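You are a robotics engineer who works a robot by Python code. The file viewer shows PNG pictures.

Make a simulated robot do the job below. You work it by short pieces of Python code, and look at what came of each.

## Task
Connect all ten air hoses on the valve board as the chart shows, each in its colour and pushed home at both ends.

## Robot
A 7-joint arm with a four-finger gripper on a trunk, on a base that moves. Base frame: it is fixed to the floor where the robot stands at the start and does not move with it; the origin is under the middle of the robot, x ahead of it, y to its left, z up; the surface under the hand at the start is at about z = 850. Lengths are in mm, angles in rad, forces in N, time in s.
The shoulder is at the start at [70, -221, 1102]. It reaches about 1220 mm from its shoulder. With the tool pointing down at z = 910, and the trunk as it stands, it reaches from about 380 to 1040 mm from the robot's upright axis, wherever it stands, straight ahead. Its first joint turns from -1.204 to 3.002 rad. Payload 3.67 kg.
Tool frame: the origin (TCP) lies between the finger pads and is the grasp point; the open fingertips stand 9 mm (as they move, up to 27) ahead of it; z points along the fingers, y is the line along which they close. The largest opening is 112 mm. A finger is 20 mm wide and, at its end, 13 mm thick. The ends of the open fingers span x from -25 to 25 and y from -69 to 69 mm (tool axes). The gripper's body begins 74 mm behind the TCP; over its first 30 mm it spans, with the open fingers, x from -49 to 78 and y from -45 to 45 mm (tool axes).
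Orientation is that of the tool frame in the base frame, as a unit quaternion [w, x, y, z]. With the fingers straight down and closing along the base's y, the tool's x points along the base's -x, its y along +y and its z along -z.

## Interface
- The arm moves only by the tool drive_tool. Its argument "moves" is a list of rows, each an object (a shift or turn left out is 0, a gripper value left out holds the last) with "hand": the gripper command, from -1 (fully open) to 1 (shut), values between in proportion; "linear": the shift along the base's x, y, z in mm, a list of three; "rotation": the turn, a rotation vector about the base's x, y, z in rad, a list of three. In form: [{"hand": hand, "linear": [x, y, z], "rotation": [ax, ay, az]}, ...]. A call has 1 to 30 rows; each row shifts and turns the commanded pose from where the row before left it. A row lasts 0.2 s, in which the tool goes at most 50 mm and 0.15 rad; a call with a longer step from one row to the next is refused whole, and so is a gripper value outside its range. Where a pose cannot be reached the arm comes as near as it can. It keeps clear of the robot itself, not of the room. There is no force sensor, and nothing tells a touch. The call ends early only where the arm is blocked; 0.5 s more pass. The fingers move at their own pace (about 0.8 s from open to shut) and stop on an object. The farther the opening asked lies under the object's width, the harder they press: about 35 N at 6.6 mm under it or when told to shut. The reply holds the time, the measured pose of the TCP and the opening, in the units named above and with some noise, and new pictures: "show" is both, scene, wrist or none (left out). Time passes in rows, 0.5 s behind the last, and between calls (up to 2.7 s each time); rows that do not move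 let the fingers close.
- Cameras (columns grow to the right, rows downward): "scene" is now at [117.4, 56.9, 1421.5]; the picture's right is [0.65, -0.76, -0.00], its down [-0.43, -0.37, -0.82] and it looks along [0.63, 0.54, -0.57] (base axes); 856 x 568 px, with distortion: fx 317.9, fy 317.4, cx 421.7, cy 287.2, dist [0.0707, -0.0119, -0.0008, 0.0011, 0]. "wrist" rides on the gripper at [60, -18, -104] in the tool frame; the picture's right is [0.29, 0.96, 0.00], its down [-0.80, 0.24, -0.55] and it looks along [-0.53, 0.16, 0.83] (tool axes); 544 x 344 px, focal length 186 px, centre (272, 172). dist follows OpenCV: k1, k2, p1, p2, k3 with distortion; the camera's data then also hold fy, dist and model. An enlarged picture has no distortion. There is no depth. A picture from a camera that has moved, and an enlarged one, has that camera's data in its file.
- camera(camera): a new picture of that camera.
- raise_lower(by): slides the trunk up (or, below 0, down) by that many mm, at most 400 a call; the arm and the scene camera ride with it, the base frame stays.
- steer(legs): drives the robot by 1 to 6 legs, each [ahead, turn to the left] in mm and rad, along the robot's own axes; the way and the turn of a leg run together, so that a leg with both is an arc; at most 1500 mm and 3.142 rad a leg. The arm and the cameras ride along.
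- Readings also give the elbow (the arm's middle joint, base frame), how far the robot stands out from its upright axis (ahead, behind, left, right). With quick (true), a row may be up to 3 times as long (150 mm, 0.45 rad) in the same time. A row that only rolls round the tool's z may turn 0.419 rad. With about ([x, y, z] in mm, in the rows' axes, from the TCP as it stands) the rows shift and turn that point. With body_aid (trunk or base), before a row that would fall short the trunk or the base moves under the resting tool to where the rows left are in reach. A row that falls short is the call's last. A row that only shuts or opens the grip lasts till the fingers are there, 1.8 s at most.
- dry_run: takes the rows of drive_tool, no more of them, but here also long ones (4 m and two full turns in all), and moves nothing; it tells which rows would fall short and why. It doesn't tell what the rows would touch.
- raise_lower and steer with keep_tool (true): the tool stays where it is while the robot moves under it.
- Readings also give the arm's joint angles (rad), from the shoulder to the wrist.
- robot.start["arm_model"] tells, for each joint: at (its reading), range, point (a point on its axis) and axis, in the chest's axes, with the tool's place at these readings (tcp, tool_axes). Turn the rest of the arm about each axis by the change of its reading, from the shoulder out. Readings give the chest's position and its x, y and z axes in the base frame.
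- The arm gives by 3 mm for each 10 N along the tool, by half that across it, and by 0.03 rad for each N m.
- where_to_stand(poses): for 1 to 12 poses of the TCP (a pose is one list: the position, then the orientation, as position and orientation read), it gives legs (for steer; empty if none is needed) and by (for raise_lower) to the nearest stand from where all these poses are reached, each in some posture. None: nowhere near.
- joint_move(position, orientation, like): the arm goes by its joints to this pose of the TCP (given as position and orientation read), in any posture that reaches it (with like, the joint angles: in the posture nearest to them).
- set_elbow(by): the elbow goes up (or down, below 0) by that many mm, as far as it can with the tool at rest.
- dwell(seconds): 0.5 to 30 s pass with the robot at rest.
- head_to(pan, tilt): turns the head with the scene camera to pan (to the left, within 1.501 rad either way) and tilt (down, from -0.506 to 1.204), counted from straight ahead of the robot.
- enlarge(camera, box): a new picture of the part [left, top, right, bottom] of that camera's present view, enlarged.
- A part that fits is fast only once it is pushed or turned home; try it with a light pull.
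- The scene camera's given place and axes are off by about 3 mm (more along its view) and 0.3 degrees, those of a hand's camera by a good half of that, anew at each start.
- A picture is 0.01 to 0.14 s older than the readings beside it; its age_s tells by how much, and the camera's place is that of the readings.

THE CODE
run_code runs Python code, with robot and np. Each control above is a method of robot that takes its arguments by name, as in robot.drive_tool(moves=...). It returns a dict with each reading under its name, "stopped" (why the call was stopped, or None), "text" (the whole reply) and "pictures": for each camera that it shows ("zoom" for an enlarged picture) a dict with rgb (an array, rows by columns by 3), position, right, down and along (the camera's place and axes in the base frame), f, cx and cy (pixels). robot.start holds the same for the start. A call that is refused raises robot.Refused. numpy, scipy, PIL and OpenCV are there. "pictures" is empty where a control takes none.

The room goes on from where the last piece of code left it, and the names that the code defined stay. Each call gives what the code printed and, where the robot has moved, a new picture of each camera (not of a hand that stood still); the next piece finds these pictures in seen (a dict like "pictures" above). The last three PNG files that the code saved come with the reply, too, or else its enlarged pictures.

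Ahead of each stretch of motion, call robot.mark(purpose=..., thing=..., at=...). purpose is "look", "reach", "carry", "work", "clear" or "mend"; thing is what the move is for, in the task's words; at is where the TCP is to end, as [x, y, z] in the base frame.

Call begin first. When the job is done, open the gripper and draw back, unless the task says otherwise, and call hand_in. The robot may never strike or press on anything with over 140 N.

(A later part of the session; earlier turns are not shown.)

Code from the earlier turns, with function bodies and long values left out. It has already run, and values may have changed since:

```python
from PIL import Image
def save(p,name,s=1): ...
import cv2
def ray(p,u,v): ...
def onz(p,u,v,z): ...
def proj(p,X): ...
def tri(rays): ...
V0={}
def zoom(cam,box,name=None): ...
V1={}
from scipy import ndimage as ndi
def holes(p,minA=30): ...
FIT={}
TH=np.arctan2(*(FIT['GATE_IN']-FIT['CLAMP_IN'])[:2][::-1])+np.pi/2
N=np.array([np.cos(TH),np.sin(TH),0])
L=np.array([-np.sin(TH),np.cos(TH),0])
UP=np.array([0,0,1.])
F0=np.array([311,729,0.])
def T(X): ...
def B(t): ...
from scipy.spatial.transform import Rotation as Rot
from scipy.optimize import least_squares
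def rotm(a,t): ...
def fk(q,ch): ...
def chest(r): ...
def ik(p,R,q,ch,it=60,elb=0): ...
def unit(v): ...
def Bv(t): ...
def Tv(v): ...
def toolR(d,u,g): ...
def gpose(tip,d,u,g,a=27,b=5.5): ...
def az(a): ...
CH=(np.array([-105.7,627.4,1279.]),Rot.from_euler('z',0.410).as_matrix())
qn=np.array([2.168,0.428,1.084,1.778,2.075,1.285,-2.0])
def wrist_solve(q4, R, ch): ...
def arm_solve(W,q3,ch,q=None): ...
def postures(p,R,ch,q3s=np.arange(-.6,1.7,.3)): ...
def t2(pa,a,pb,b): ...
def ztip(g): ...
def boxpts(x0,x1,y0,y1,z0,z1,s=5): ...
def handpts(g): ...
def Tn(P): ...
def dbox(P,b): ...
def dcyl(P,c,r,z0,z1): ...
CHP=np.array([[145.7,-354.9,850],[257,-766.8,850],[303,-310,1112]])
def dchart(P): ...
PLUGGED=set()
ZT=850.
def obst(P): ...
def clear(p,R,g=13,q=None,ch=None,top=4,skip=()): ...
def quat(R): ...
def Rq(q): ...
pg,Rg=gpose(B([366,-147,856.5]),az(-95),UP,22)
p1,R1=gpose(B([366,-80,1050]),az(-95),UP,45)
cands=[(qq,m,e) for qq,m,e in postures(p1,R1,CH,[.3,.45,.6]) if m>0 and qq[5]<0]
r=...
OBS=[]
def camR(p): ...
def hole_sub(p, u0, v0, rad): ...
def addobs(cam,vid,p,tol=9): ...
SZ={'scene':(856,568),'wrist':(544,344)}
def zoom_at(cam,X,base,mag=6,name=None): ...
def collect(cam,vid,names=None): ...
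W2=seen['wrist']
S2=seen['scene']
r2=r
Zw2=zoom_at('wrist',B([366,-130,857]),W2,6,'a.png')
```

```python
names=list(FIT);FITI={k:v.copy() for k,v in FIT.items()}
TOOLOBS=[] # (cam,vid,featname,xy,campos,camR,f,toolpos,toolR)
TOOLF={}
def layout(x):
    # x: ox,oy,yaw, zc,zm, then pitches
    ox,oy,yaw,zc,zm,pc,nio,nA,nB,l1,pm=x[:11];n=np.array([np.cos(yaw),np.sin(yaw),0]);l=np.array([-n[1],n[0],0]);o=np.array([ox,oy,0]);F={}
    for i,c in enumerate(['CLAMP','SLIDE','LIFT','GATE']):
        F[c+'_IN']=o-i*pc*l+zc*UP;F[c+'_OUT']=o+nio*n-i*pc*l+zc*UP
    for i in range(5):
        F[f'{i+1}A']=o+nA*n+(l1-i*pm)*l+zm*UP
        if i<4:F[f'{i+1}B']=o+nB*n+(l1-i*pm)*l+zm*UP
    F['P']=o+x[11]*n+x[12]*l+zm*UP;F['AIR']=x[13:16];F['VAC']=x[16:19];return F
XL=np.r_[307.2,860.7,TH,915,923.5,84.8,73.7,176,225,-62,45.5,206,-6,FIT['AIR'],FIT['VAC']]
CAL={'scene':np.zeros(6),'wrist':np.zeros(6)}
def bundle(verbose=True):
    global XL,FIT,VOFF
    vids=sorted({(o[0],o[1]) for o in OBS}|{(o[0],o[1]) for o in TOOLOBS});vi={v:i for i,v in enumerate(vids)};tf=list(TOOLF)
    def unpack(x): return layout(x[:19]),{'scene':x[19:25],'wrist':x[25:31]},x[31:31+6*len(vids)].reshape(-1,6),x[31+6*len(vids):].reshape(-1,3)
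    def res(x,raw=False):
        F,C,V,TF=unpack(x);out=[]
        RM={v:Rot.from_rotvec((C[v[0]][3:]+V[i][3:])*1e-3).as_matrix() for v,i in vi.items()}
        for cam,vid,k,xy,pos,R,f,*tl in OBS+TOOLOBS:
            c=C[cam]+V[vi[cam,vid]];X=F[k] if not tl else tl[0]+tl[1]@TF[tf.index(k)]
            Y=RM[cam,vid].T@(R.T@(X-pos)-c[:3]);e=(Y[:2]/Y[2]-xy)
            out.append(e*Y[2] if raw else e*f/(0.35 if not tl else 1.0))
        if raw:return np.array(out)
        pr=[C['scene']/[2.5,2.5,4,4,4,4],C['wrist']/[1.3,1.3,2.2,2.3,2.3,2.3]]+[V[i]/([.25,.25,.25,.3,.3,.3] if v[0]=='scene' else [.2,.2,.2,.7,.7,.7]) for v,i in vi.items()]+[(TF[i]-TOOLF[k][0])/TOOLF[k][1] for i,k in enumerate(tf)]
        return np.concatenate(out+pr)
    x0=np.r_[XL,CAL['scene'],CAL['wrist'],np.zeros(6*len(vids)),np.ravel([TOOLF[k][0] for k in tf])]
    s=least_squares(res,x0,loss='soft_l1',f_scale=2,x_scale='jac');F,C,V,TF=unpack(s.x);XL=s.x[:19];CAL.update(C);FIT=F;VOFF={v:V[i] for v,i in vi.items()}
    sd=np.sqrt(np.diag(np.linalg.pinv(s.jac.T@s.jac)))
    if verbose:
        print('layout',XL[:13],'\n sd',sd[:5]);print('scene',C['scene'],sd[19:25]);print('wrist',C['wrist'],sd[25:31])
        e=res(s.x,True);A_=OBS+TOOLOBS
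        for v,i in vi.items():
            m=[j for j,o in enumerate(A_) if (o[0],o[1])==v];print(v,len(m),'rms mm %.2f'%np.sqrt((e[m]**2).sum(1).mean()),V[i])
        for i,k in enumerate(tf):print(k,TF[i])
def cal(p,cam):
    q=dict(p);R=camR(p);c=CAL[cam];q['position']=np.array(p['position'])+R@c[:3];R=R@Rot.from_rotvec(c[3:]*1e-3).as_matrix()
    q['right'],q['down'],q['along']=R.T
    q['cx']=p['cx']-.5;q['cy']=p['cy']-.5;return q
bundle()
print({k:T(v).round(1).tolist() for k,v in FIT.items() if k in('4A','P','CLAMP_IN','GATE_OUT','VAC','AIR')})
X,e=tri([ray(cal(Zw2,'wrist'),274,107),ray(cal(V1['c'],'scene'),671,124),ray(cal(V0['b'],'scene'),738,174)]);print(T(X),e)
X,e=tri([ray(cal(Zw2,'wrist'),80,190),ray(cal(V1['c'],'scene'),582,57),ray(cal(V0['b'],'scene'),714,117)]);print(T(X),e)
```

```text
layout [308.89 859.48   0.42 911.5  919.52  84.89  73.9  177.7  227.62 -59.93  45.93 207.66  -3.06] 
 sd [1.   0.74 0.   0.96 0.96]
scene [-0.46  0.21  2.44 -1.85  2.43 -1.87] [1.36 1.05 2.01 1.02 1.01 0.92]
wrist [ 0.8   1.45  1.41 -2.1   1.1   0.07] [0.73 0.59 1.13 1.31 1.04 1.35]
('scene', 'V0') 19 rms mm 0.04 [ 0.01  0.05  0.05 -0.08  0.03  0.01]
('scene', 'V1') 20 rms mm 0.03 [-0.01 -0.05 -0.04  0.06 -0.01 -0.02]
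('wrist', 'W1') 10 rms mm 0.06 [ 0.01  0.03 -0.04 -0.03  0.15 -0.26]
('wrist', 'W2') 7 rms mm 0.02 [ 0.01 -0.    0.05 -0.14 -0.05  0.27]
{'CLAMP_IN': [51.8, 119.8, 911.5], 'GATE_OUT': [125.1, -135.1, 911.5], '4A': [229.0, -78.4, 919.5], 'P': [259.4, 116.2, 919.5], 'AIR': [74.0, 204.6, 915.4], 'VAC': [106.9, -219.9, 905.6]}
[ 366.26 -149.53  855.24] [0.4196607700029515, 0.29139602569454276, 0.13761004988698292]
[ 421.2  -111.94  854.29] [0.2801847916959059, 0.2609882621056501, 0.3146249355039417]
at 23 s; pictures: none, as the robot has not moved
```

```python
from scipy.spatial.transform import Slerp
ST={}
def upd(r):
    ST.update(p=np.array(r['position'],float),R=Rq(r['orientation']),q=np.array(r['joint angles']),gap=r['finger_gap'],ch=chest(r),r=r)
upd(r2)
def hv(g): return float(np.clip(1-2*g/112,-1,1))
def plan(wps,step=40,astep=.13,p0=None,R0=None,smooth=True,end=None):
    # wps: list of (p,R[,step]); returns list of poses at row ends, corners rounded
    P=[ST['p'] if p0 is None else p0]+[w[0] for w in wps];Rs=[ST['R'] if R0 is None else R0]+[w[1] for w in wps]
    cost=[0]
    for i,w in enumerate(wps):
        s=w[2] if len(w)>2 else step
        cost.append(cost[-1]+max(np.linalg.norm(P[i+1]-P[i])/s,np.linalg.norm(Rot.from_matrix(Rs[i+1]@Rs[i].T).as_rotvec())/astep,1e-3))
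    n=int(np.ceil(cost[-1]-1e-6));ts=np.linspace(0,cost[-1],n+1)[1:]
    sl=Slerp(cost,Rot.from_matrix(np.array(Rs)));P=np.array(P)
    return [(np.array([np.interp(t,cost,P[:,k]) for k in range(3)]),sl(min(t,cost[-1])).as_matrix()) for t in ts]
def rows(poses,hand=None,p0=None,R0=None,hand_at=0):
    p=ST['p'] if p0 is None else p0;R=ST['R'] if R0 is None else R0;out=[]
    for i,(p2,R2) in enumerate(poses):
        m={'linear':(p2-p).round(3).tolist(),'rotation':Rot.from_matrix(R2@R.T).as_rotvec().round(5).tolist()}
        if hand is not None and i>=hand_at:m['hand']=hand
        out.append(m);p,R=p2,R2
    return out
def status(tgt=None):
    r=ST['r'];s=f"t={r['time']} T={T(ST['p']).round(1)} gap={ST['gap']} q={ST['q'].round(2)} elb={T(r['elbow']).round()} stopped={r['stopped']}"
    if tgt is not None: s+=f" err={Tv(ST['p']-tgt[0]).round(2)} rot={np.degrees(Tv(Rot.from_matrix(ST['R']@tgt[1].T).as_rotvec())).round(2)}"
    print(s)
def dry(poses):
    t=robot.dry_run(moves=rows(poses)[:30])['text'];return t
def go(wps,hand=None,hand_at=0,**k):
    poses=plan(wps,**k);rw=rows(poses,hand,hand_at=hand_at)
    for i in range(0,len(rw),30):
        r=robot.drive_tool(moves=rw[i:i+30]);upd(r)
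        if r['stopped'] or 'short' in r['text']: print(r['text']);break
    status(wps[-1]);return r
def pathclear(wps,g,**k):
    out=[]
    for p,R in plan(wps,step=15): out.append(clear(p,R,g,top=1,**k)[0])
    return min(out)
ZT=849.
pg,Rg=gpose(B([366.3,-149.5,855.5]),az(-94),UP,22)
wps=[(pg+22*UP,Rg)]
print(pathclear(wps,30),dry(plan(wps)))
```

```text
(17.8, 'body', 'sol') every row is in reach
at 23 s; pictures: scene, wrist
```

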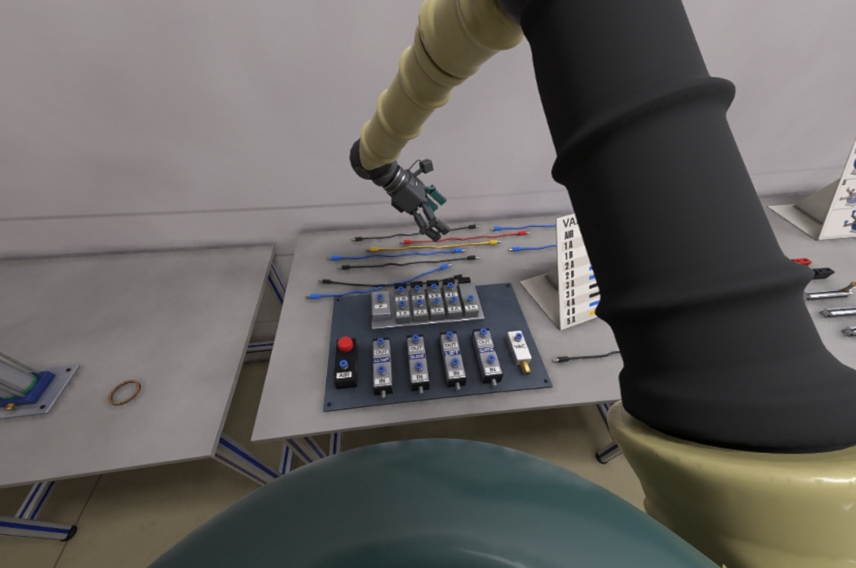

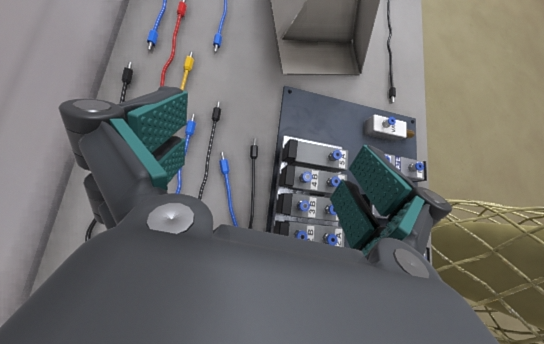

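```python
r=go([(pg+110*UP+L*20,Rg@Rot.from_euler('y',-8,degrees=True).as_matrix()),(pg+22*UP,Rg,30)],hand=hv(32))
W3=robot.camera(camera='wrist')['pictures']['wrist'];S3=robot.camera(camera='scene')['pictures']['scene'];r3=r
print(collect('wrist','W3'))
Zw3=zoom_at('wrist',B([366,-130,857]),W3,4,'a.png');Zs3=zoom_at('scene',B([366,-110,890]),S3,6,'b.png')
```

```text
t=24.5 T=[ 371.  -109.5  900.6] gap=32.7 q=[ 1.84 -0.22  0.21  1.33 -1.18 -1.51 -0.43] elb=[ 140.  -25. 1377.] stopped=None err=[ 1.82 -1.62 -4.32] rot=[-0.19 -0.12  0.13]
['GATE_OUT', '4A', '4B', '5A', 'VAC']
at 24 s; pictures: scene, wrist, a.png, b.png
```

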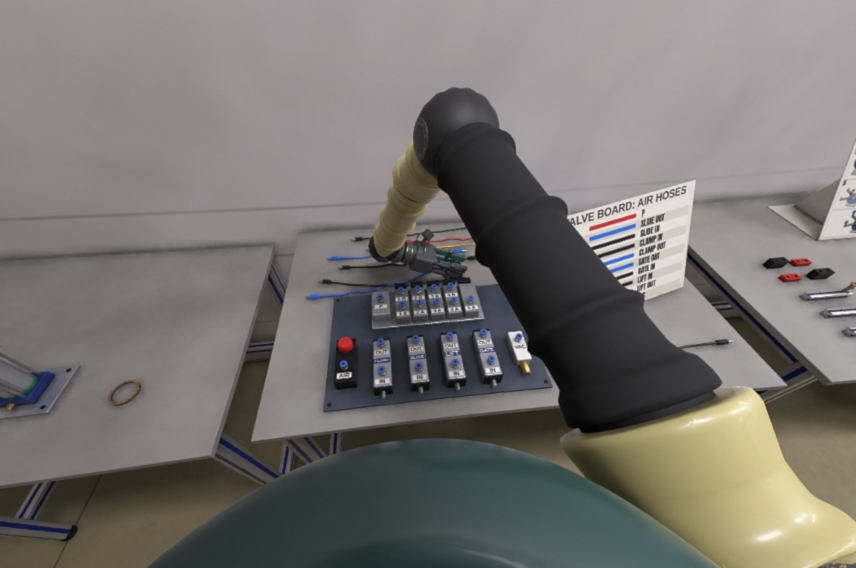

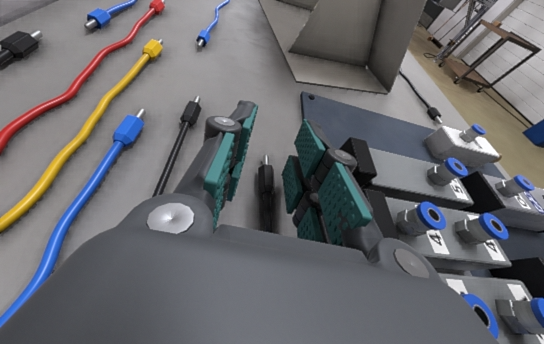

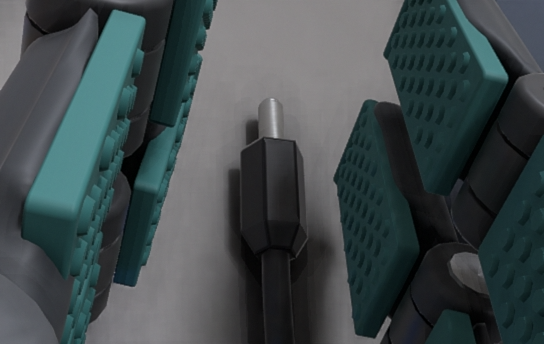

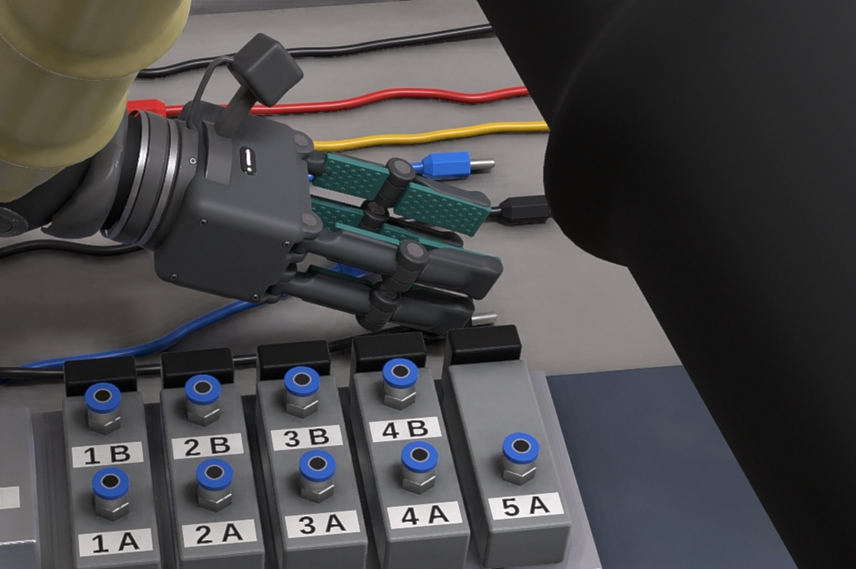

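```python
x=robot.camera(camera='wrist');print(x['text']);print({k:v for k,v in x.items() if k not in('pictures','text')})
print(x['pictures']['wrist']['position'],W3['position'],seen['wrist']['position'],Zw3['position'],r3['position'],r3['chest position'])
Zw3=zoom_at('wrist',B([366,-130,857]),x['pictures']['wrist'],4,'a.png')
print(x['pictures']['wrist']['along'],W3['along'])
```

```text
taken
{'stopped': None, 'taken': ''}
[684.6 858.8 994.3] [684.6 858.8 994.3] [684.6 858.8 994.3] [684.6 858.8 994.3] [694.2, 782.0, 900.6] [-105.5, 626.0, 1280.9]
[ 0.05 -0.6  -0.8 ] [ 0.05 -0.6  -0.8 ]
at 24 s; pictures: a.png
```

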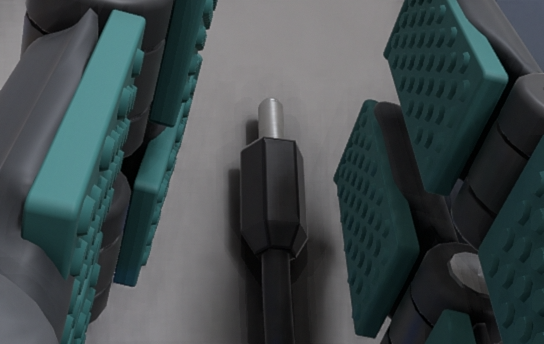

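```python
r=robot.dwell(seconds=0.5);upd(r);status((pg+22*UP,Rg));print(r['chest position'],fk(ST['q'],ST['ch'])[0],ST['p'])
W3=robot.camera(camera='wrist')['pictures']['wrist'];S3=robot.camera(camera='scene')['pictures']['scene'];r3=r
OBS[:]=[o for o in OBS if o[1]!='W3']
print(collect('wrist','W3'),collect('scene','S3'))
Zw3=zoom_at('wrist',B([366,-130,857]),W3,4);Zs3=zoom_at('scene',B([366,-110,890]),S3,6)
bundle()
```

```text
t=25.0 T=[ 370.9 -107.8  901.2] gap=32.7 q=[ 1.84 -0.22  0.22  1.33 -1.2  -1.51 -0.43] elb=[ 144.  -30. 1380.] stopped=None err=[ 1.71  0.08 -3.72] rot=[-0.25 -0.19  0.3 ]
[-105.9, 626.1, 1276.5] [694.18 782.3  900.61] [693.4 783.5 901.2]
['GATE_OUT', '4A', '4B', '5A', 'VAC'] ['LIFT_OUT', 'SLIDE_OUT', 'CLAMP_OUT', 'AIR', 'SLIDE_IN', 'CLAMP_IN', 'GATE_OUT', 'VAC', 'GATE_IN', 'LIFT_IN', '4B', '3B', '2B', '1B', 'P', '4A', '3A', '2A', '1A', '5A']
layout [310.54 859.35   0.42 911.42 919.43  84.62  73.69 177.15 226.9  -59.79  45.78 206.98  -3.08] 
 sd [0.72 0.63 0.   0.6  0.6 ]
scene [-0.31 -0.35  6.07 -1.88  2.46 -2.05] [1.12 0.74 1.3  0.73 0.87 0.78]
wrist [-0.2   0.81  2.69 -3.65  1.48 -0.76] [0.52 0.36 0.68 0.92 0.77 1.13]
('scene', 'S3') 20 rms mm 0.03 [ 0.17 -0.01  0.17 -0.02  0.19  0.04]
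('scene', 'V0') 19 rms mm 0.05 [-0.24  0.03  0.04 -0.07 -0.23  0.03]
('scene', 'V1') 20 rms mm 0.03 [ 0.05 -0.02 -0.19  0.08  0.05 -0.08]
('wrist', 'W1') 10 rms mm 0.06 [ 0.09  0.03 -0.07  0.06  0.3   0.1 ]
('wrist', 'W2') 7 rms mm 0.04 [ 0.16  0.05 -0.05 -0.02  0.47  0.44]
('wrist', 'W3') 5 rms mm 0.02 [-0.29 -0.07  0.14 -0.3  -0.68 -0.65]
at 25 s; pictures: scene, wrist, 078_zoom.png, 079_zoom.png, 080_zoom.png
```

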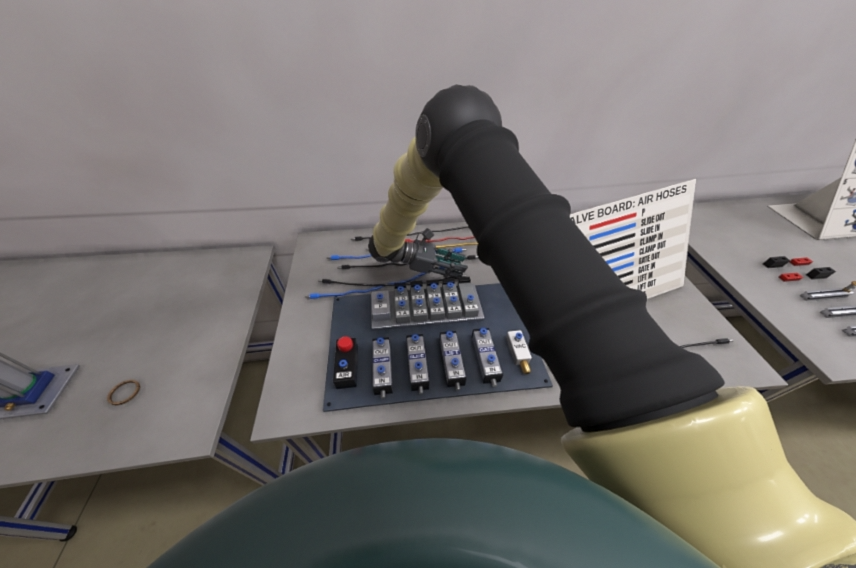

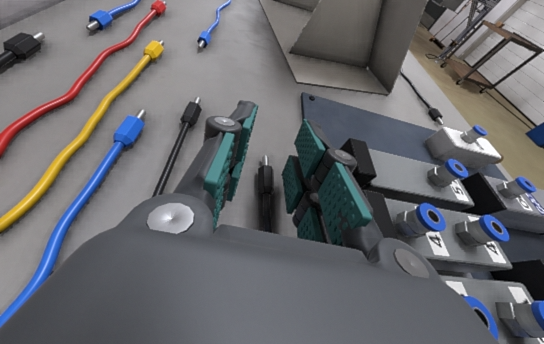

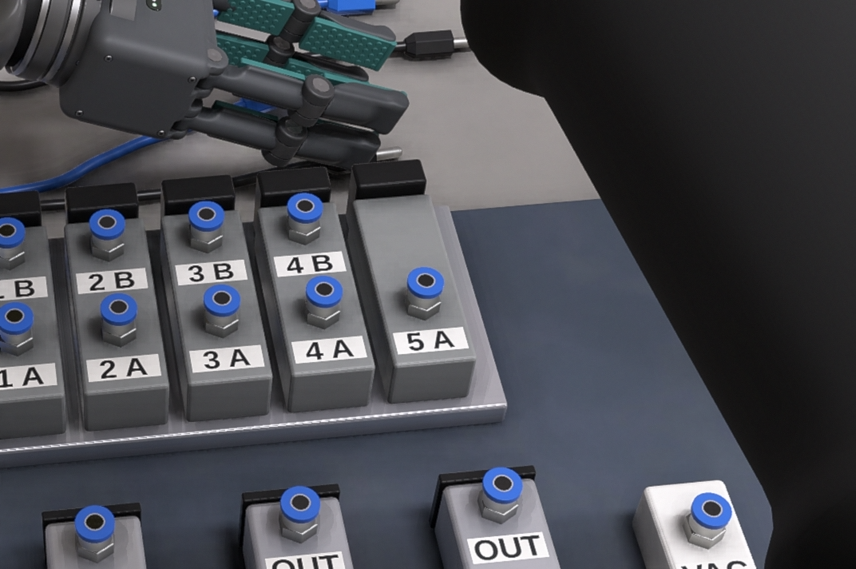

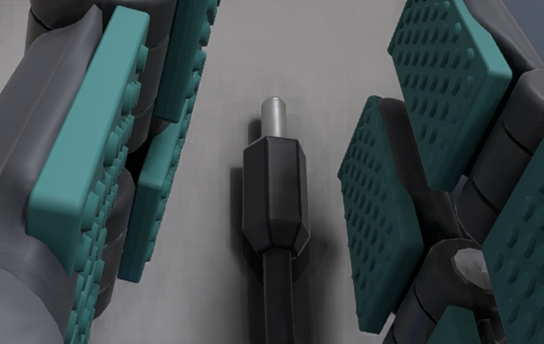

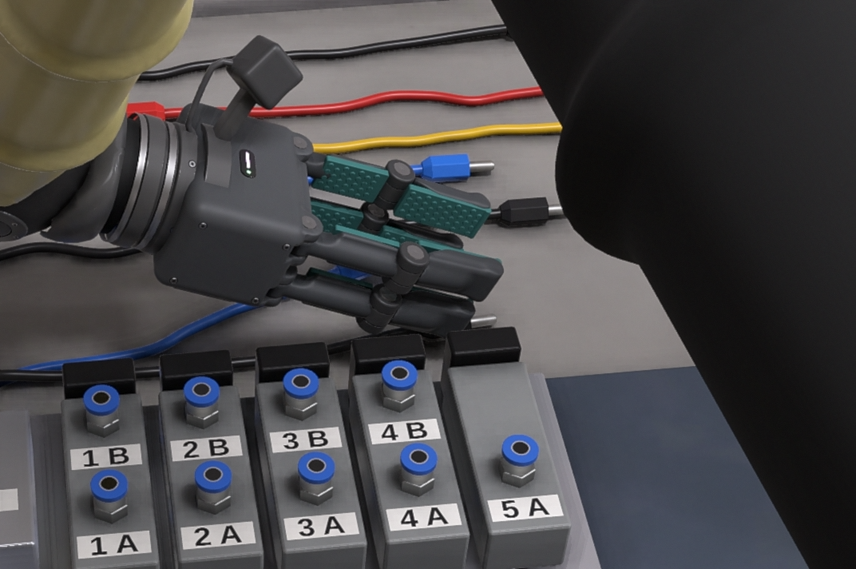

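```python
def totool(X): return ST['R'].T@(X-ST['p'])
def on_tool_y(p,cam,u,v,y):
    o,d=ray(cal(p,cam),u,v);o=totool(o);d=ST['R'].T@d;return o+d*(y-o[1])/d[1]
for n,uv in dict(A1=(339,176),A2=(368,98),A3=(360,330),B1=(389,50),B2=(427,188)).items():print(n,on_tool_y(Zw3,'wrist',*uv,16.35))
for n,uv in dict(B_tipout=(491,210),B_tipin=(473,237),B_base=(394,212)).items():print(n,on_tool_y(Zs3,'scene',*uv,-16.35))
X,e=tri([ray(cal(Zw2,'wrist'),274,107),ray(cal(V1['c'],'scene'),671,124),ray(cal(V0['b'],'scene'),738,174),ray(cal(Zs3,'scene'),496,320)]);print(T(X),e)
def tile(ims,name='a.png'):
    ims=[Image.fromarray(i) if isinstance(i,np.ndarray) else i for i in ims]
    W_=sum(i.width for i in ims);H_=max(i.height for i in ims);o=Image.new('RGB',(W_,H_));x=0
    for i in ims:o.paste(i,(x,0));x+=i.width
    o.save(name)
def hexmodel(tip,d,u,af=13.):
    # wire frame of a plug: list of polylines
    d=unit(d);u=unit(u-d*(u@d));w=np.cross(d,u);Rr=af/2/np.cos(np.pi/6);out=[]
    hx=lambda s,r:[tip-s*d+r*(np.cos(a)*w+np.sin(a)*u) for a in np.arange(7)*np.pi/3]
    a,b=hx(14,Rr),hx(36,Rr);out+=[a,b]+[[a[i],b[i]] for i in range(6)];out.append([tip,tip-42*d])
    out.append([tip-14*d+3*w,tip-3*d+3*w]+[tip-3*d+3*(np.cos(t)*w+np.sin(t)*d) for t in np.linspace(0,np.pi,7)]+[tip-14*d-3*w]);return out
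def overlay(p,cam,lines,c=None,half=110,s=2,col=(255,60,0)):
    q=cal(p,cam);im=cv2.resize(p['rgb'],None,fx=s,fy=s,interpolation=cv2.INTER_CUBIC)
    for l in lines:
        pts=np.array([(proj(q,X)+.5)*s-.5 for X in l]);cv2.polylines(im,[np.round(pts*16).astype(np.int32)],False,col,1,cv2.LINE_AA,4)
    if c is None:return Image.fromarray(im)
    u,v=(proj(q,c)+.5)*s;return Image.fromarray(im).crop((int(u-half*s),int(v-half*s),int(u+half*s),int(v+half*s)))
d=az(-89);M=hexmodel(X,d,UP);c=X-20*d
tile([overlay(Zw3,'wrist',M,c,110,2),overlay(Zw2,'wrist',M,c,73,3),overlay(V1['c'],'scene',M,c,55,4)])
```

```text
A1 [-24.12  16.35  26.12]
A2 [-5.72 16.35 27.86]
A3 [-20.82  16.35 -20.32]
B1 [ 5.73 16.35 26.65]
B2 [  6.88  16.35 -19.47]
B_tipout [ 26.73 -16.35  26.66]
B_tipin [  6.88 -16.35  26.85]
B_base [  9.39 -16.35 -18.88]
[ 367.15 -149.38  854.77] [0.3862446376225323, 0.2252811773897091, 0.3751426537707046, 0.5170086266124343]
at 25 s; pictures: a.png
```

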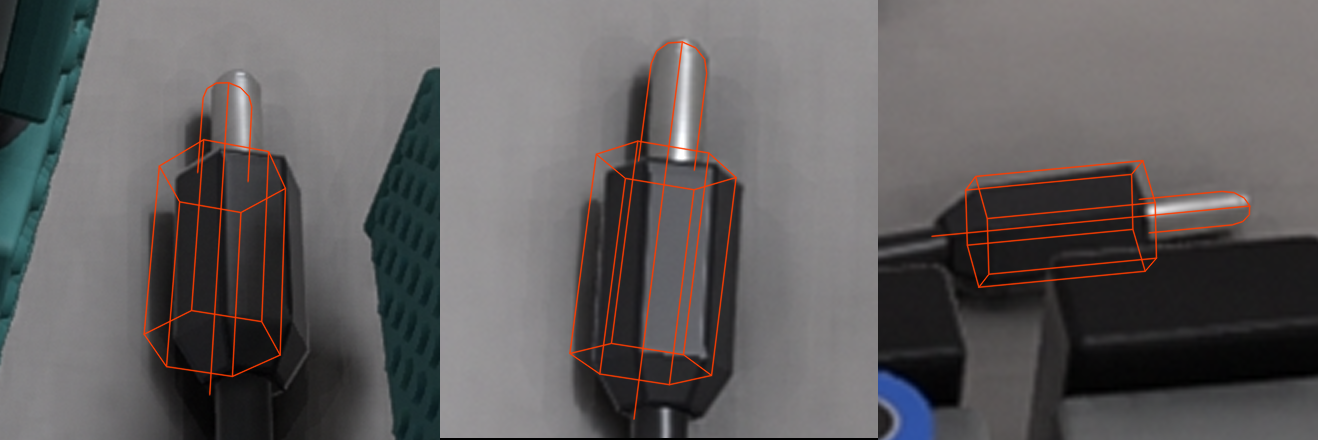

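```python
PL=dict(st=15.,sl=36.5,cn=42.5,af=12.,rs=3.,rt=2.0,ch=2.0,rc=4.2)
def plug_edges(tip,d,u,campos,pl=None):
    # sample points on the outline / visible edges: returns (points, tangents, tag)
    pl=pl or PL;d=unit(d);u=unit(u-d*(u@d));w=np.cross(d,u);Rr=pl['af']/np.sqrt(3);segs=[]
    v=unit(campos-(tip-20*d));s=unit(np.cross(d,v));f=np.cross(s,d)
    for sg in(1,-1):
        segs.append((tip-pl['ch']*d+sg*pl['rs']*s,tip-(pl['st']-(5 if v@d<-.2 else 1))*d+sg*pl['rs']*s,'stem'))
        segs.append((tip+sg*pl['rt']*s,tip-pl['ch']*d+sg*pl['rs']*s,'stem'))
        segs.append((tip-(pl['cn']+(2 if v@d<.2 else 6))*d+sg*3*s,tip-(pl['cn']+12)*d+sg*3*s,'hose'))
    k=-np.sign(v@d) if abs(v@d)>1e-3 else 1
    arc=[tip+pl['rt']*(np.cos(t)*s+k*np.sin(t)*f) for t in np.linspace(0,np.pi,5)]
    segs+=[(arc[i],arc[i+1],'stem') for i in range(4)]
    e=[np.cos(a)*w+np.sin(a)*u for a in np.arange(6)*np.pi/3]
    vis=[(e[i]+e[(i+1)%6])@v>0 for i in range(6)]
    for i in range(6):
        if vis[i] or vis[i-1]:
            segs.append((tip-pl['st']*d+Rr*e[i],tip-pl['sl']*d+Rr*e[i],'sil' if vis[i]!=vis[i-1] else 'in'))
            if vis[i]!=vis[i-1]:segs.append((tip-pl['sl']*d+Rr*e[i],tip-pl['cn']*d+pl['rc']*e[i],'cone'))
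        if vis[i]:
            segs.append((tip-pl['st']*d+Rr*e[i],tip-pl['st']*d+Rr*e[(i+1)%6],'front'))
            segs.append((tip-pl['sl']*d+Rr*e[i],tip-pl['sl']*d+Rr*e[(i+1)%6],'in'))
    return segs
def projN(q,X):
    Y=(X-q['position'])@np.c_[q['right'],q['down'],q['along']];return np.c_[q['cx']+q['f']*Y[:,0]/Y[:,2],q['cy']+q['f']*Y[:,1]/Y[:,2]]
def grads(p,sig):
    im=np.sqrt(p['rgb'].astype(float)+8)*8
    return [np.stack([ndi.gaussian_filter(im[...,c],sig,order=o) for c in range(3)],-1)*sig for o in((0,1),(1,0))]
WT=dict(stem=1.5,sil=1,front=1,cone=.7,hose=.35);WT['in']=.4
def escore(q,G,segs,wt,mask=None):
    A=np.array([s[0] for s in segs]);Bq=np.array([s[1] for s in segs]);w=np.array([wt.get(s[2],0) for s in segs]);ln=np.linalg.norm(A-Bq,axis=1)
    a,b=projN(q,A),projN(q,Bq);t=np.linspace(.1,.9,7)[:,None,None];P=a*(1-t)+b*t;n=(b-a)[:,::-1]*[1,-1];lp=np.linalg.norm(n,axis=1);n/=lp[:,None]+1e-9
    g=0
    for c in range(3):
        g=g+(ndi.map_coordinates(G[0][...,c],[P[...,1],P[...,0]],order=1)*n[:,0]+ndi.map_coordinates(G[1][...,c],[P[...,1],P[...,0]],order=1)*n[:,1])**2
    g=np.tanh(np.sqrt(g)/12)
    if mask is not None:g=g*mask(A*(1-t)+Bq*t,q)
    return (g.mean(0)*w*np.minimum(ln,14)).sum()
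from scipy.optimize import minimize
def fitplug(views,make,x0,scale,wt=None,mask=None,prior=None,sigs=(3,1.5,1)):
    # views: [(pic,cam,(p,R) or None)]; make(x)->(tip,d,u[,pl]) in world or (with pose) tool frame
    x=np.array(x0,float);scale=np.array(scale,float);qs=[cal(v[0],v[1]) for v in views]
    for sig in sigs:
        Gs=[grads(v[0],sig) for v in views]
        def f(y):
            m=make(x+y*scale);s=0
            for v,q,G in zip(views,qs,Gs):
                tip,d,u=m[:3]
                if len(v)>2 and v[2] is not None:tip,d,u=v[2][0]+v[2][1]@tip,v[2][1]@d,v[2][1]@u
                s+=escore(q,G,plug_edges(tip,d,u,q['position'],m[3] if len(m)>3 else None),wt or WT,(lambda X,q_:mask(X,q_,v)) if mask else None)
            return -s+(prior(x+y*scale) if prior else 0)
        n=len(x);s=minimize(f,np.zeros(n),method='Nelder-Mead',options=dict(initial_simplex=np.vstack([np.zeros(n),np.eye(n)*sig/3]),xatol=.02,fatol=.02,maxfev=150*n));x=x+s.x*scale
    return x,-s.fun
def dirv(a,e): return az(a)*np.cos(np.radians(e))+UP*np.sin(np.radians(e))
def rolled(d,u,r): return rotm(unit(d),np.radians(r))@u
def show(views,m,name='a.png',half=36,px=440):
    ims=[]
    for v in views:
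        q=cal(v[0],v[1]);tip,d,u=m[:3]
        if len(v)>2 and v[2] is not None:tip,d,u=v[2][0]+v[2][1]@tip,v[2][1]@d,v[2][1]@u
        c=tip-18*d;h=half*q['f']/((c-q['position'])@q['along'])
        ims.append(overlay(v[0],v[1],[s[:2] for s in plug_edges(tip,d,u,q['position'])],c,h,px/2/h))
    tile(ims,name)
vs=[(Zw3,'wrist'),(Zw2,'wrist'),(V1['c'],'scene')]
mk=lambda x:(B(x[:3]),dirv(x[3],0),UP,dict(PL,st=x[4],sl=x[5],af=x[6],rs=x[7],cn=x[8]))
x,s=fitplug(vs,mk,[366.8,-149.6,855,-85,15,36.5,12,3,42.5],[1,1,1,3,1,1,.6,.3,1]);print(x,s)
PL.update(mk(x)[3]);show(vs,mk(x),half=28)
```

```text
[ 367.09 -150.78  853.87  -86.53   17.47   33.66   15.47    2.17   46.84] 174.6000905405821
at 25 s; pictures: a.png
```

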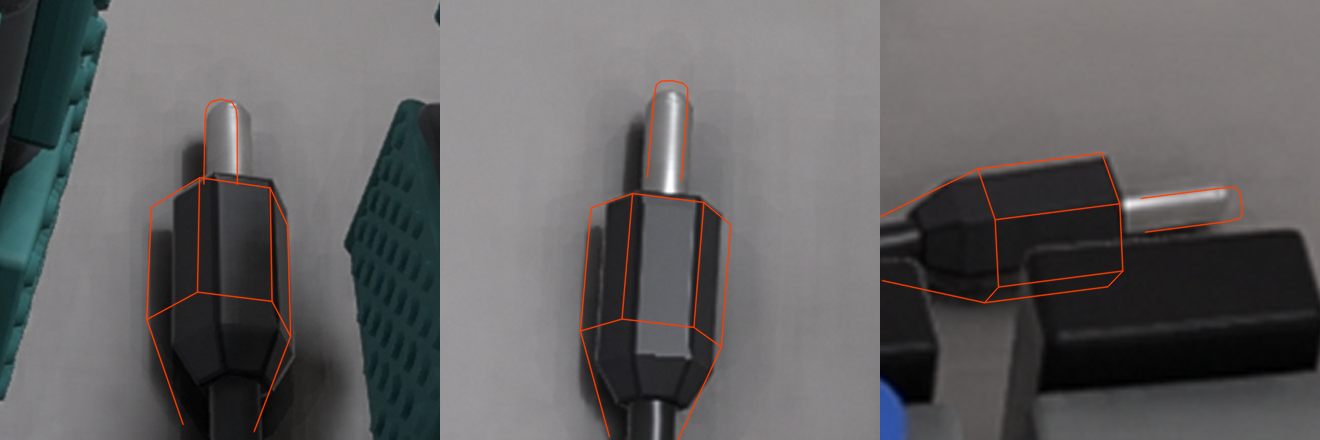

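```python
PL.update(st=15.,sl=37,cn=43,af=12.,rs=3.)
vb=[(Zw2,'wrist'),(V0['b'],'scene'),(V1['c'],'scene')]
mk=lambda x:(B(x[:3]),dirv(x[3],0),UP,dict(PL,st=x[4],sl=x[5],af=x[6],cn=x[7]))
x,s=fitplug(vb,mk,[421.8,-112,854.7,-75,15,37,12,43],[1,1,1,3,.5,.5,.3,.5],sigs=(1.5,1,.8),wt=dict(WT,stem=.7));print(x,s)
PL.update(mk(x)[3]);show(vb,mk(x),'b.png',half=28)
mk=lambda x:(B(x[:3]),dirv(x[3],0),UP)
x,s=fitplug(vs,mk,[366.6,-149.6,855,-86],[1,1,1,3],sigs=(1.5,1,.8));print(x,s);show(vs,mk(x),half=28)
```

```text
[ 423.04 -113.29  855.46  -71.42   17.07   32.03   12.89   45.66] 161.6213999752442
[ 366.89 -150.61  856.29  -85.03] 150.2961673645097
at 25 s; pictures: b.png, a.png
```

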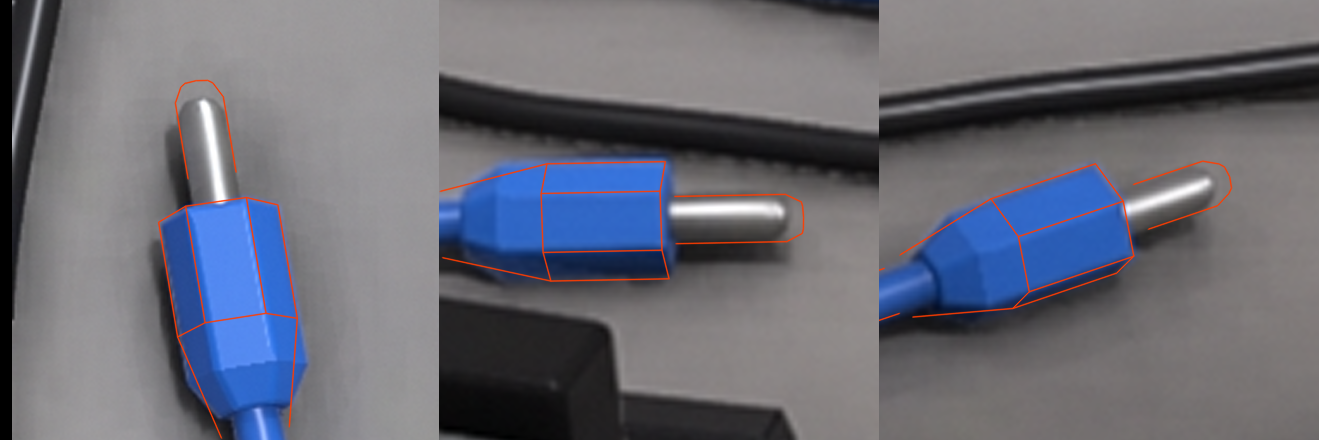

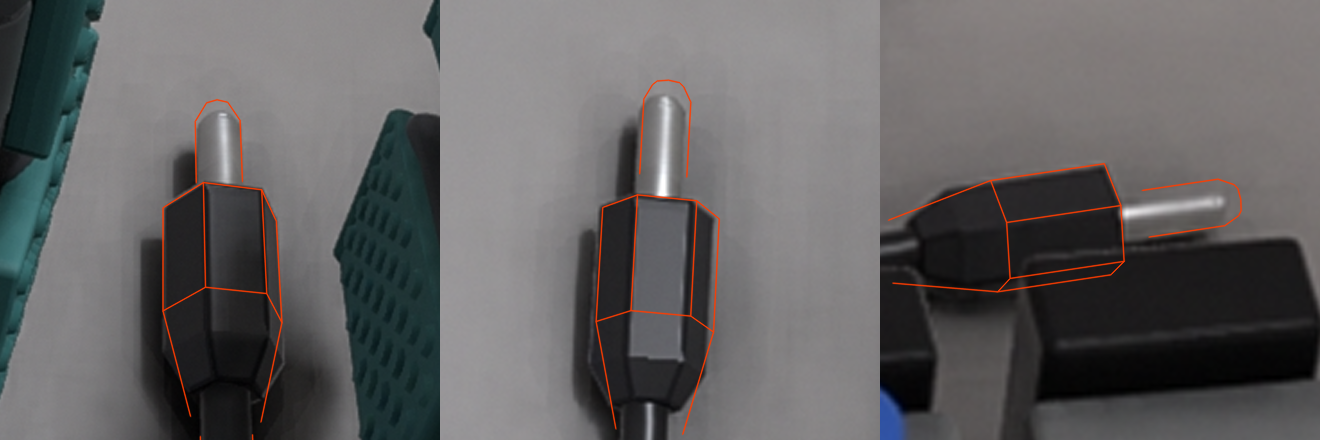

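```python
PL.update(st=15.,sl=36,cn=42,af=13.,rs=2.9,rt=1.9,ch=1.8)
x,s=fitplug(vs,mk,[366.7,-148.6,856,-85],[1,1,1,3],sigs=(1.5,1,.8));print(x,s)
ZT=850.;CORN=np.array([-25,0,26.3])
def grasp_pose(tip,d,g,yaw=0,a=27,b=5.7):
    d=unit(d);c=tip-a*d;d2=rotm(UP,np.radians(yaw))@d
    return gpose(c+a*d2,d2,UP,g,a,b)
pg,Rg=grasp_pose(B([x[0],x[1],856.5]),az(x[3]),22,-5)
print(T(pg),clear(pg,Rg,32))
r=go([(pg+2.5*UP,Rg,8)])
show(vs,mk(x),half=28,px=200)
```

```text
[ 367.02 -148.89  855.97  -84.53] 150.98855392502327
[ 364.32 -106.99  883.83] [(0.5, 'A', 'table'), (3.9, 'body', 'sol'), (5.4, 'knuck', 'board'), (6.5, 'body', 'manif')]
t=26.4 T=[ 364.3 -108.8  887.2] gap=32.7 q=[ 1.84 -0.23  0.21  1.38 -1.24 -1.46 -0.41] elb=[ 140.  -26. 1379.] stopped=None err=[-0.03 -1.86  0.87] rot=[-0.25  0.23 -0.29]
at 26 s; pictures: scene, wrist, a.png
```

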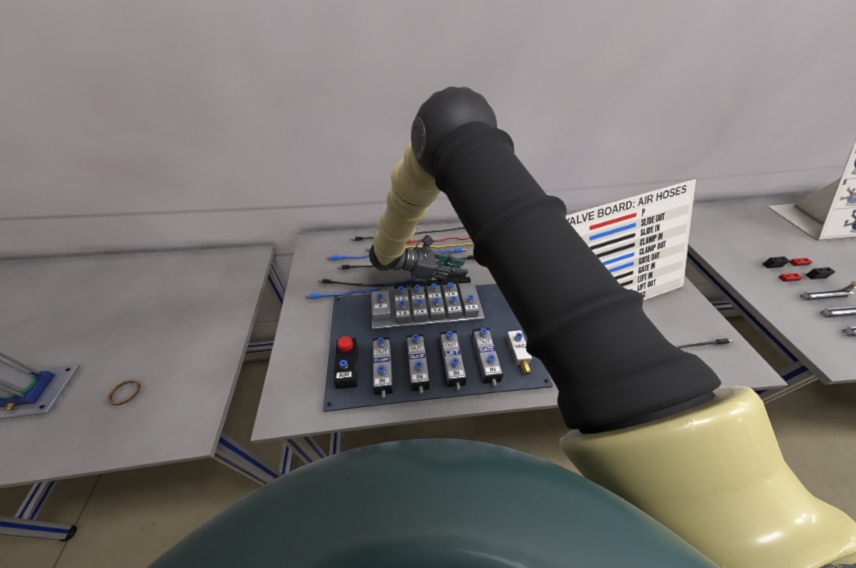

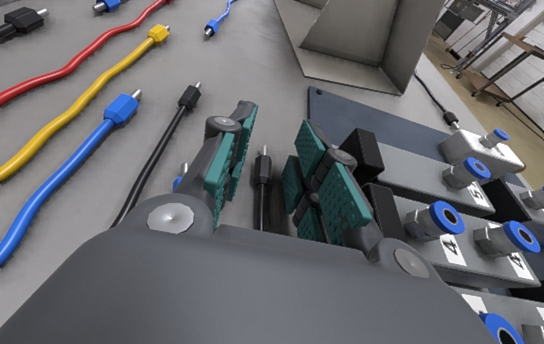

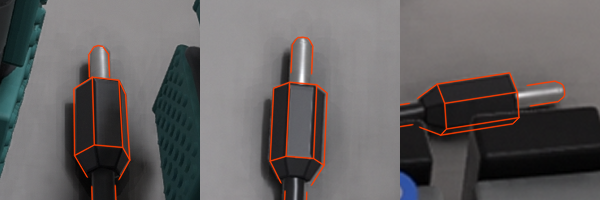

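```python
r=go([(pg,Rg,8)])
cz=(ST['p']+ST['R']@CORN)[2];print('corner z',cz)
if abs(cz-850.8)<1.0:
    r=robot.drive_tool(moves=[{'hand':1}]);upd(r);status((pg,Rg))
W=robot.camera(camera='wrist')['pictures']['wrist'];S=robot.camera(camera='scene')['pictures']['scene']
c=ST['p']+ST['R']@CORN
Zw=zoom_at('wrist',c,W,4);Zs=zoom_at('scene',c,S,6)
tile([Zw['rgb'],Zs['rgb'][110:454,200:700]])
```

```text
t=27.0 T=[ 364.9 -107.   885.3] gap=32.7 q=[ 1.84 -0.23  0.21  1.38 -1.24 -1.45 -0.41] elb=[ 141.  -24. 1379.] stopped=None err=[ 0.57 -0.04  1.47] rot=[0.31 0.19 0.28]
corner z 852.1863218152728
at 27 s; pictures: scene, wrist, a.png
```

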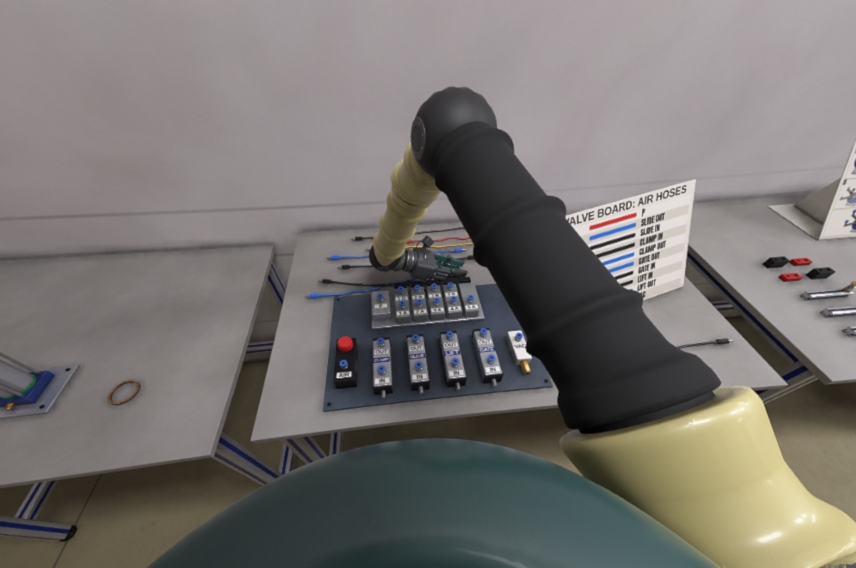

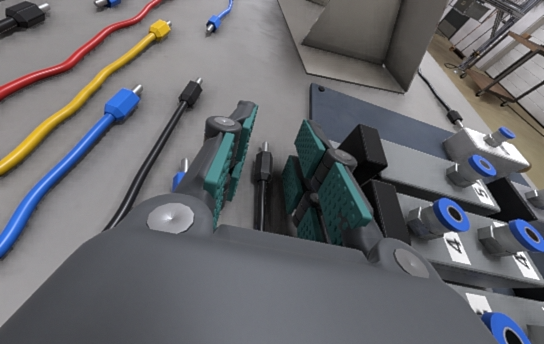

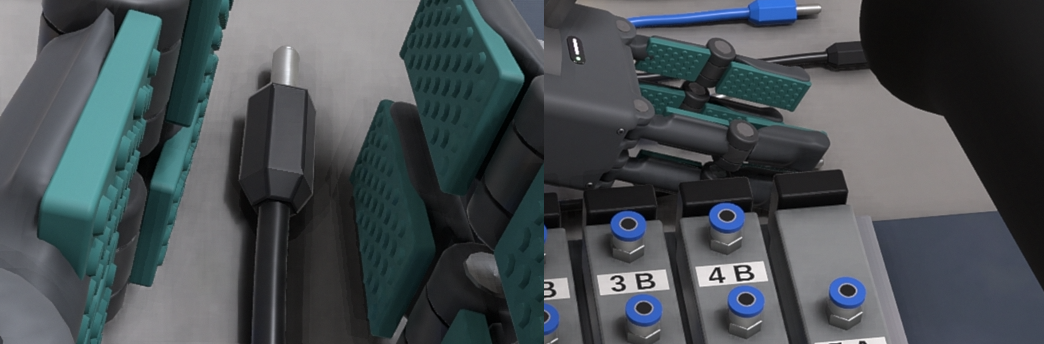

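```python
for n,uv in dict(A1=(351,178),A2=(381,100),A3=(372,335),B1=(401,52)).items():print(n,on_tool_y(Zw,'wrist',*uv,16.35))
x,s=fitplug([(Zw,'wrist')],mk,[367,-148.9,856,-84.5],[1,1,1,3],sigs=(2.5,1.5,1));print(x,s)
r=robot.drive_tool(moves=[{'linear':[0,0,-1.3],'hand':hv(20)},{'hand':1}]);upd(r);status((pg,Rg));print('corner z',(ST['p']+ST['R']@CORN)[2])
W=robot.camera(camera='wrist')['pictures']['wrist'];S=robot.camera(camera='scene')['pictures']['scene']
c=ST['p']+ST['R']@CORN
Zw=zoom_at('wrist',c,W,4);Zs=zoom_at('scene',c,S,6)
tile([Zw['rgb'],Zs['rgb'][110:454,200:700]])
```

```text
A1 [-22.46  16.35  24.34]
A2 [-3.91 16.35 25.39]
A3 [-19.28  16.35 -22.24]
B1 [ 6.97 16.35 24.93]
[ 367.31 -149.63  856.2   -84.66] 62.376049678145804
t=27.7 T=[ 364.  -107.2  885. ] gap=15.1 q=[ 1.84 -0.23  0.21  1.38 -1.24 -1.45 -0.4 ] elb=[ 144.  -23. 1379.] stopped=None err=[-0.36 -0.17  1.17] rot=[ 0.19 -0.09  0.27]
corner z 851.919700487323
at 28 s; pictures: scene, wrist, a.png
```

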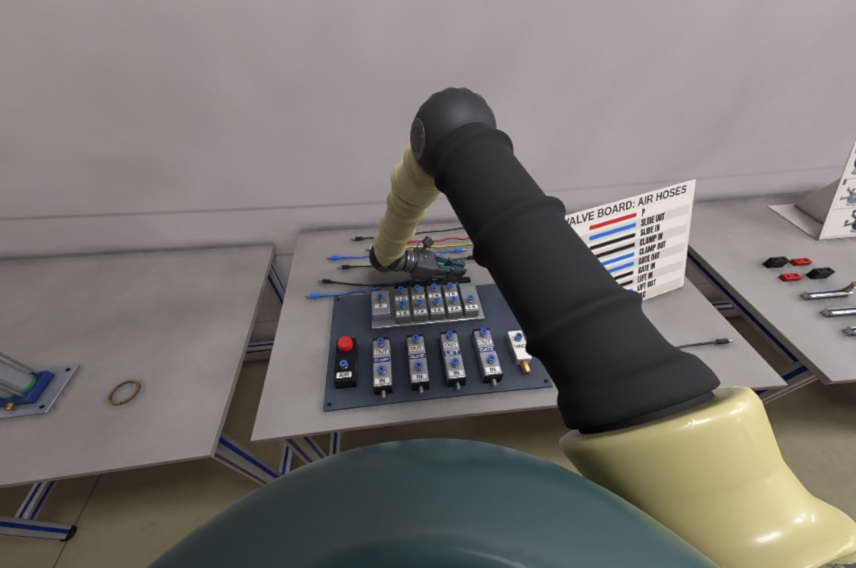

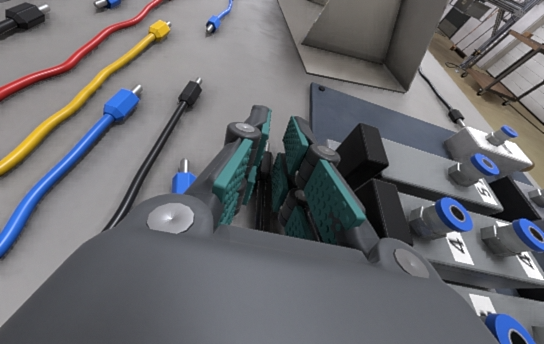

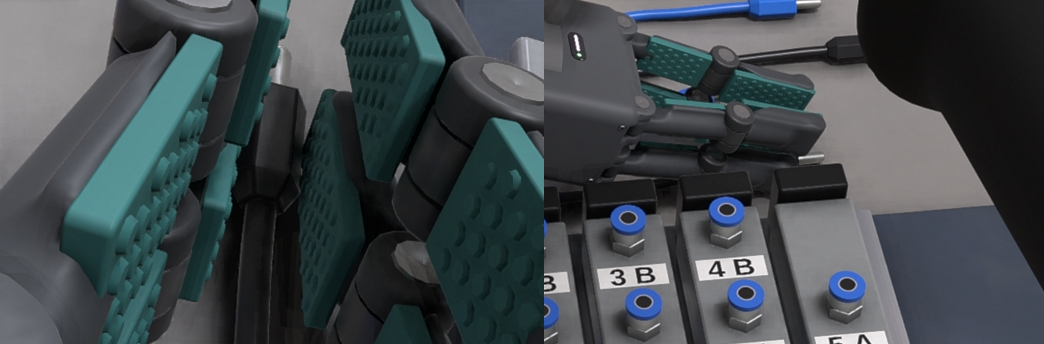

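```python
# plug in tool frame (first guess from where it lay)
HP=dict(tip=totool(B([367.2,-149.3,856.3])),d=ST['R'].T@az(-89.5));HP['tip'][1]=0;HP['d'][1]=0;HP['d']=unit(HP['d']);print(HP)
def hframe():
    d=unit(HP['d']);u=unit(np.array([1,0,0])-d*d[0]);return np.c_[d,u,np.cross(d,u)]
def ppose(tip,d,u):
    d=unit(d);u=unit(u-d*(u@d));R=np.c_[d,u,np.cross(d,u)]@hframe().T;return tip-R@HP['tip'],R
def tipnow(): return ST['p']+ST['R']@HP['tip'],ST['R']@HP['d']
def pitched(tip,a,e):  # plug pointing at azimuth a, e degrees below level; hand on the outer side
    return ppose(tip,dirv(a,-e),dirv(a,90-e))
robot.mark(purpose='carry',thing='black hose to 4A',at=ppose(FIT['4A'],-UP,az(-45))[0].tolist())
wps=[(ST['p']+25*UP+N*3,ST['R'],20),pitched(B([375,-140,935]),-85,30),pitched(B([370,-110,985]),-70,90)]
print(pathclear(wps[1:],15));t=dry(plan(wps));print(t)
if 'every row' in t: r=go(wps)
def look(mag=4,name='a.png'):
    global W,S,Zw,Zs
    W=robot.camera(camera='wrist')['pictures']['wrist'];S=robot.camera(camera='scene')['pictures']['scene']
    c=tipnow()[0]-15*tipnow()[1]
    Zw=zoom_at('wrist',c,W,mag);Zs=zoom_at('scene',c,S,6)
look();tile([Zw['rgb'],Zs['rgb'][110:454,200:700]]);zoom('scene',[300,170,540,330],'b.png')
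```

```text
{'tip': array([-10.65,   0.  ,  49.9 ]), 'd': array([0.38, 0.  , 0.93])}
(3.5, 'body', 'sol')
every row is in reach
t=31.1 T=[ 379.9 -138.7 1025.6] gap=15.1 q=[ 1.98  0.68  0.83  1.54 -0.78 -1.06 -1.47] elb=[  36. -454. 1423.] stopped=None err=[ 0.06 -1.74 -1.58] rot=[-0.17  0.11  0.06]
at 31 s; pictures: scene, wrist, a.png, b.png
```

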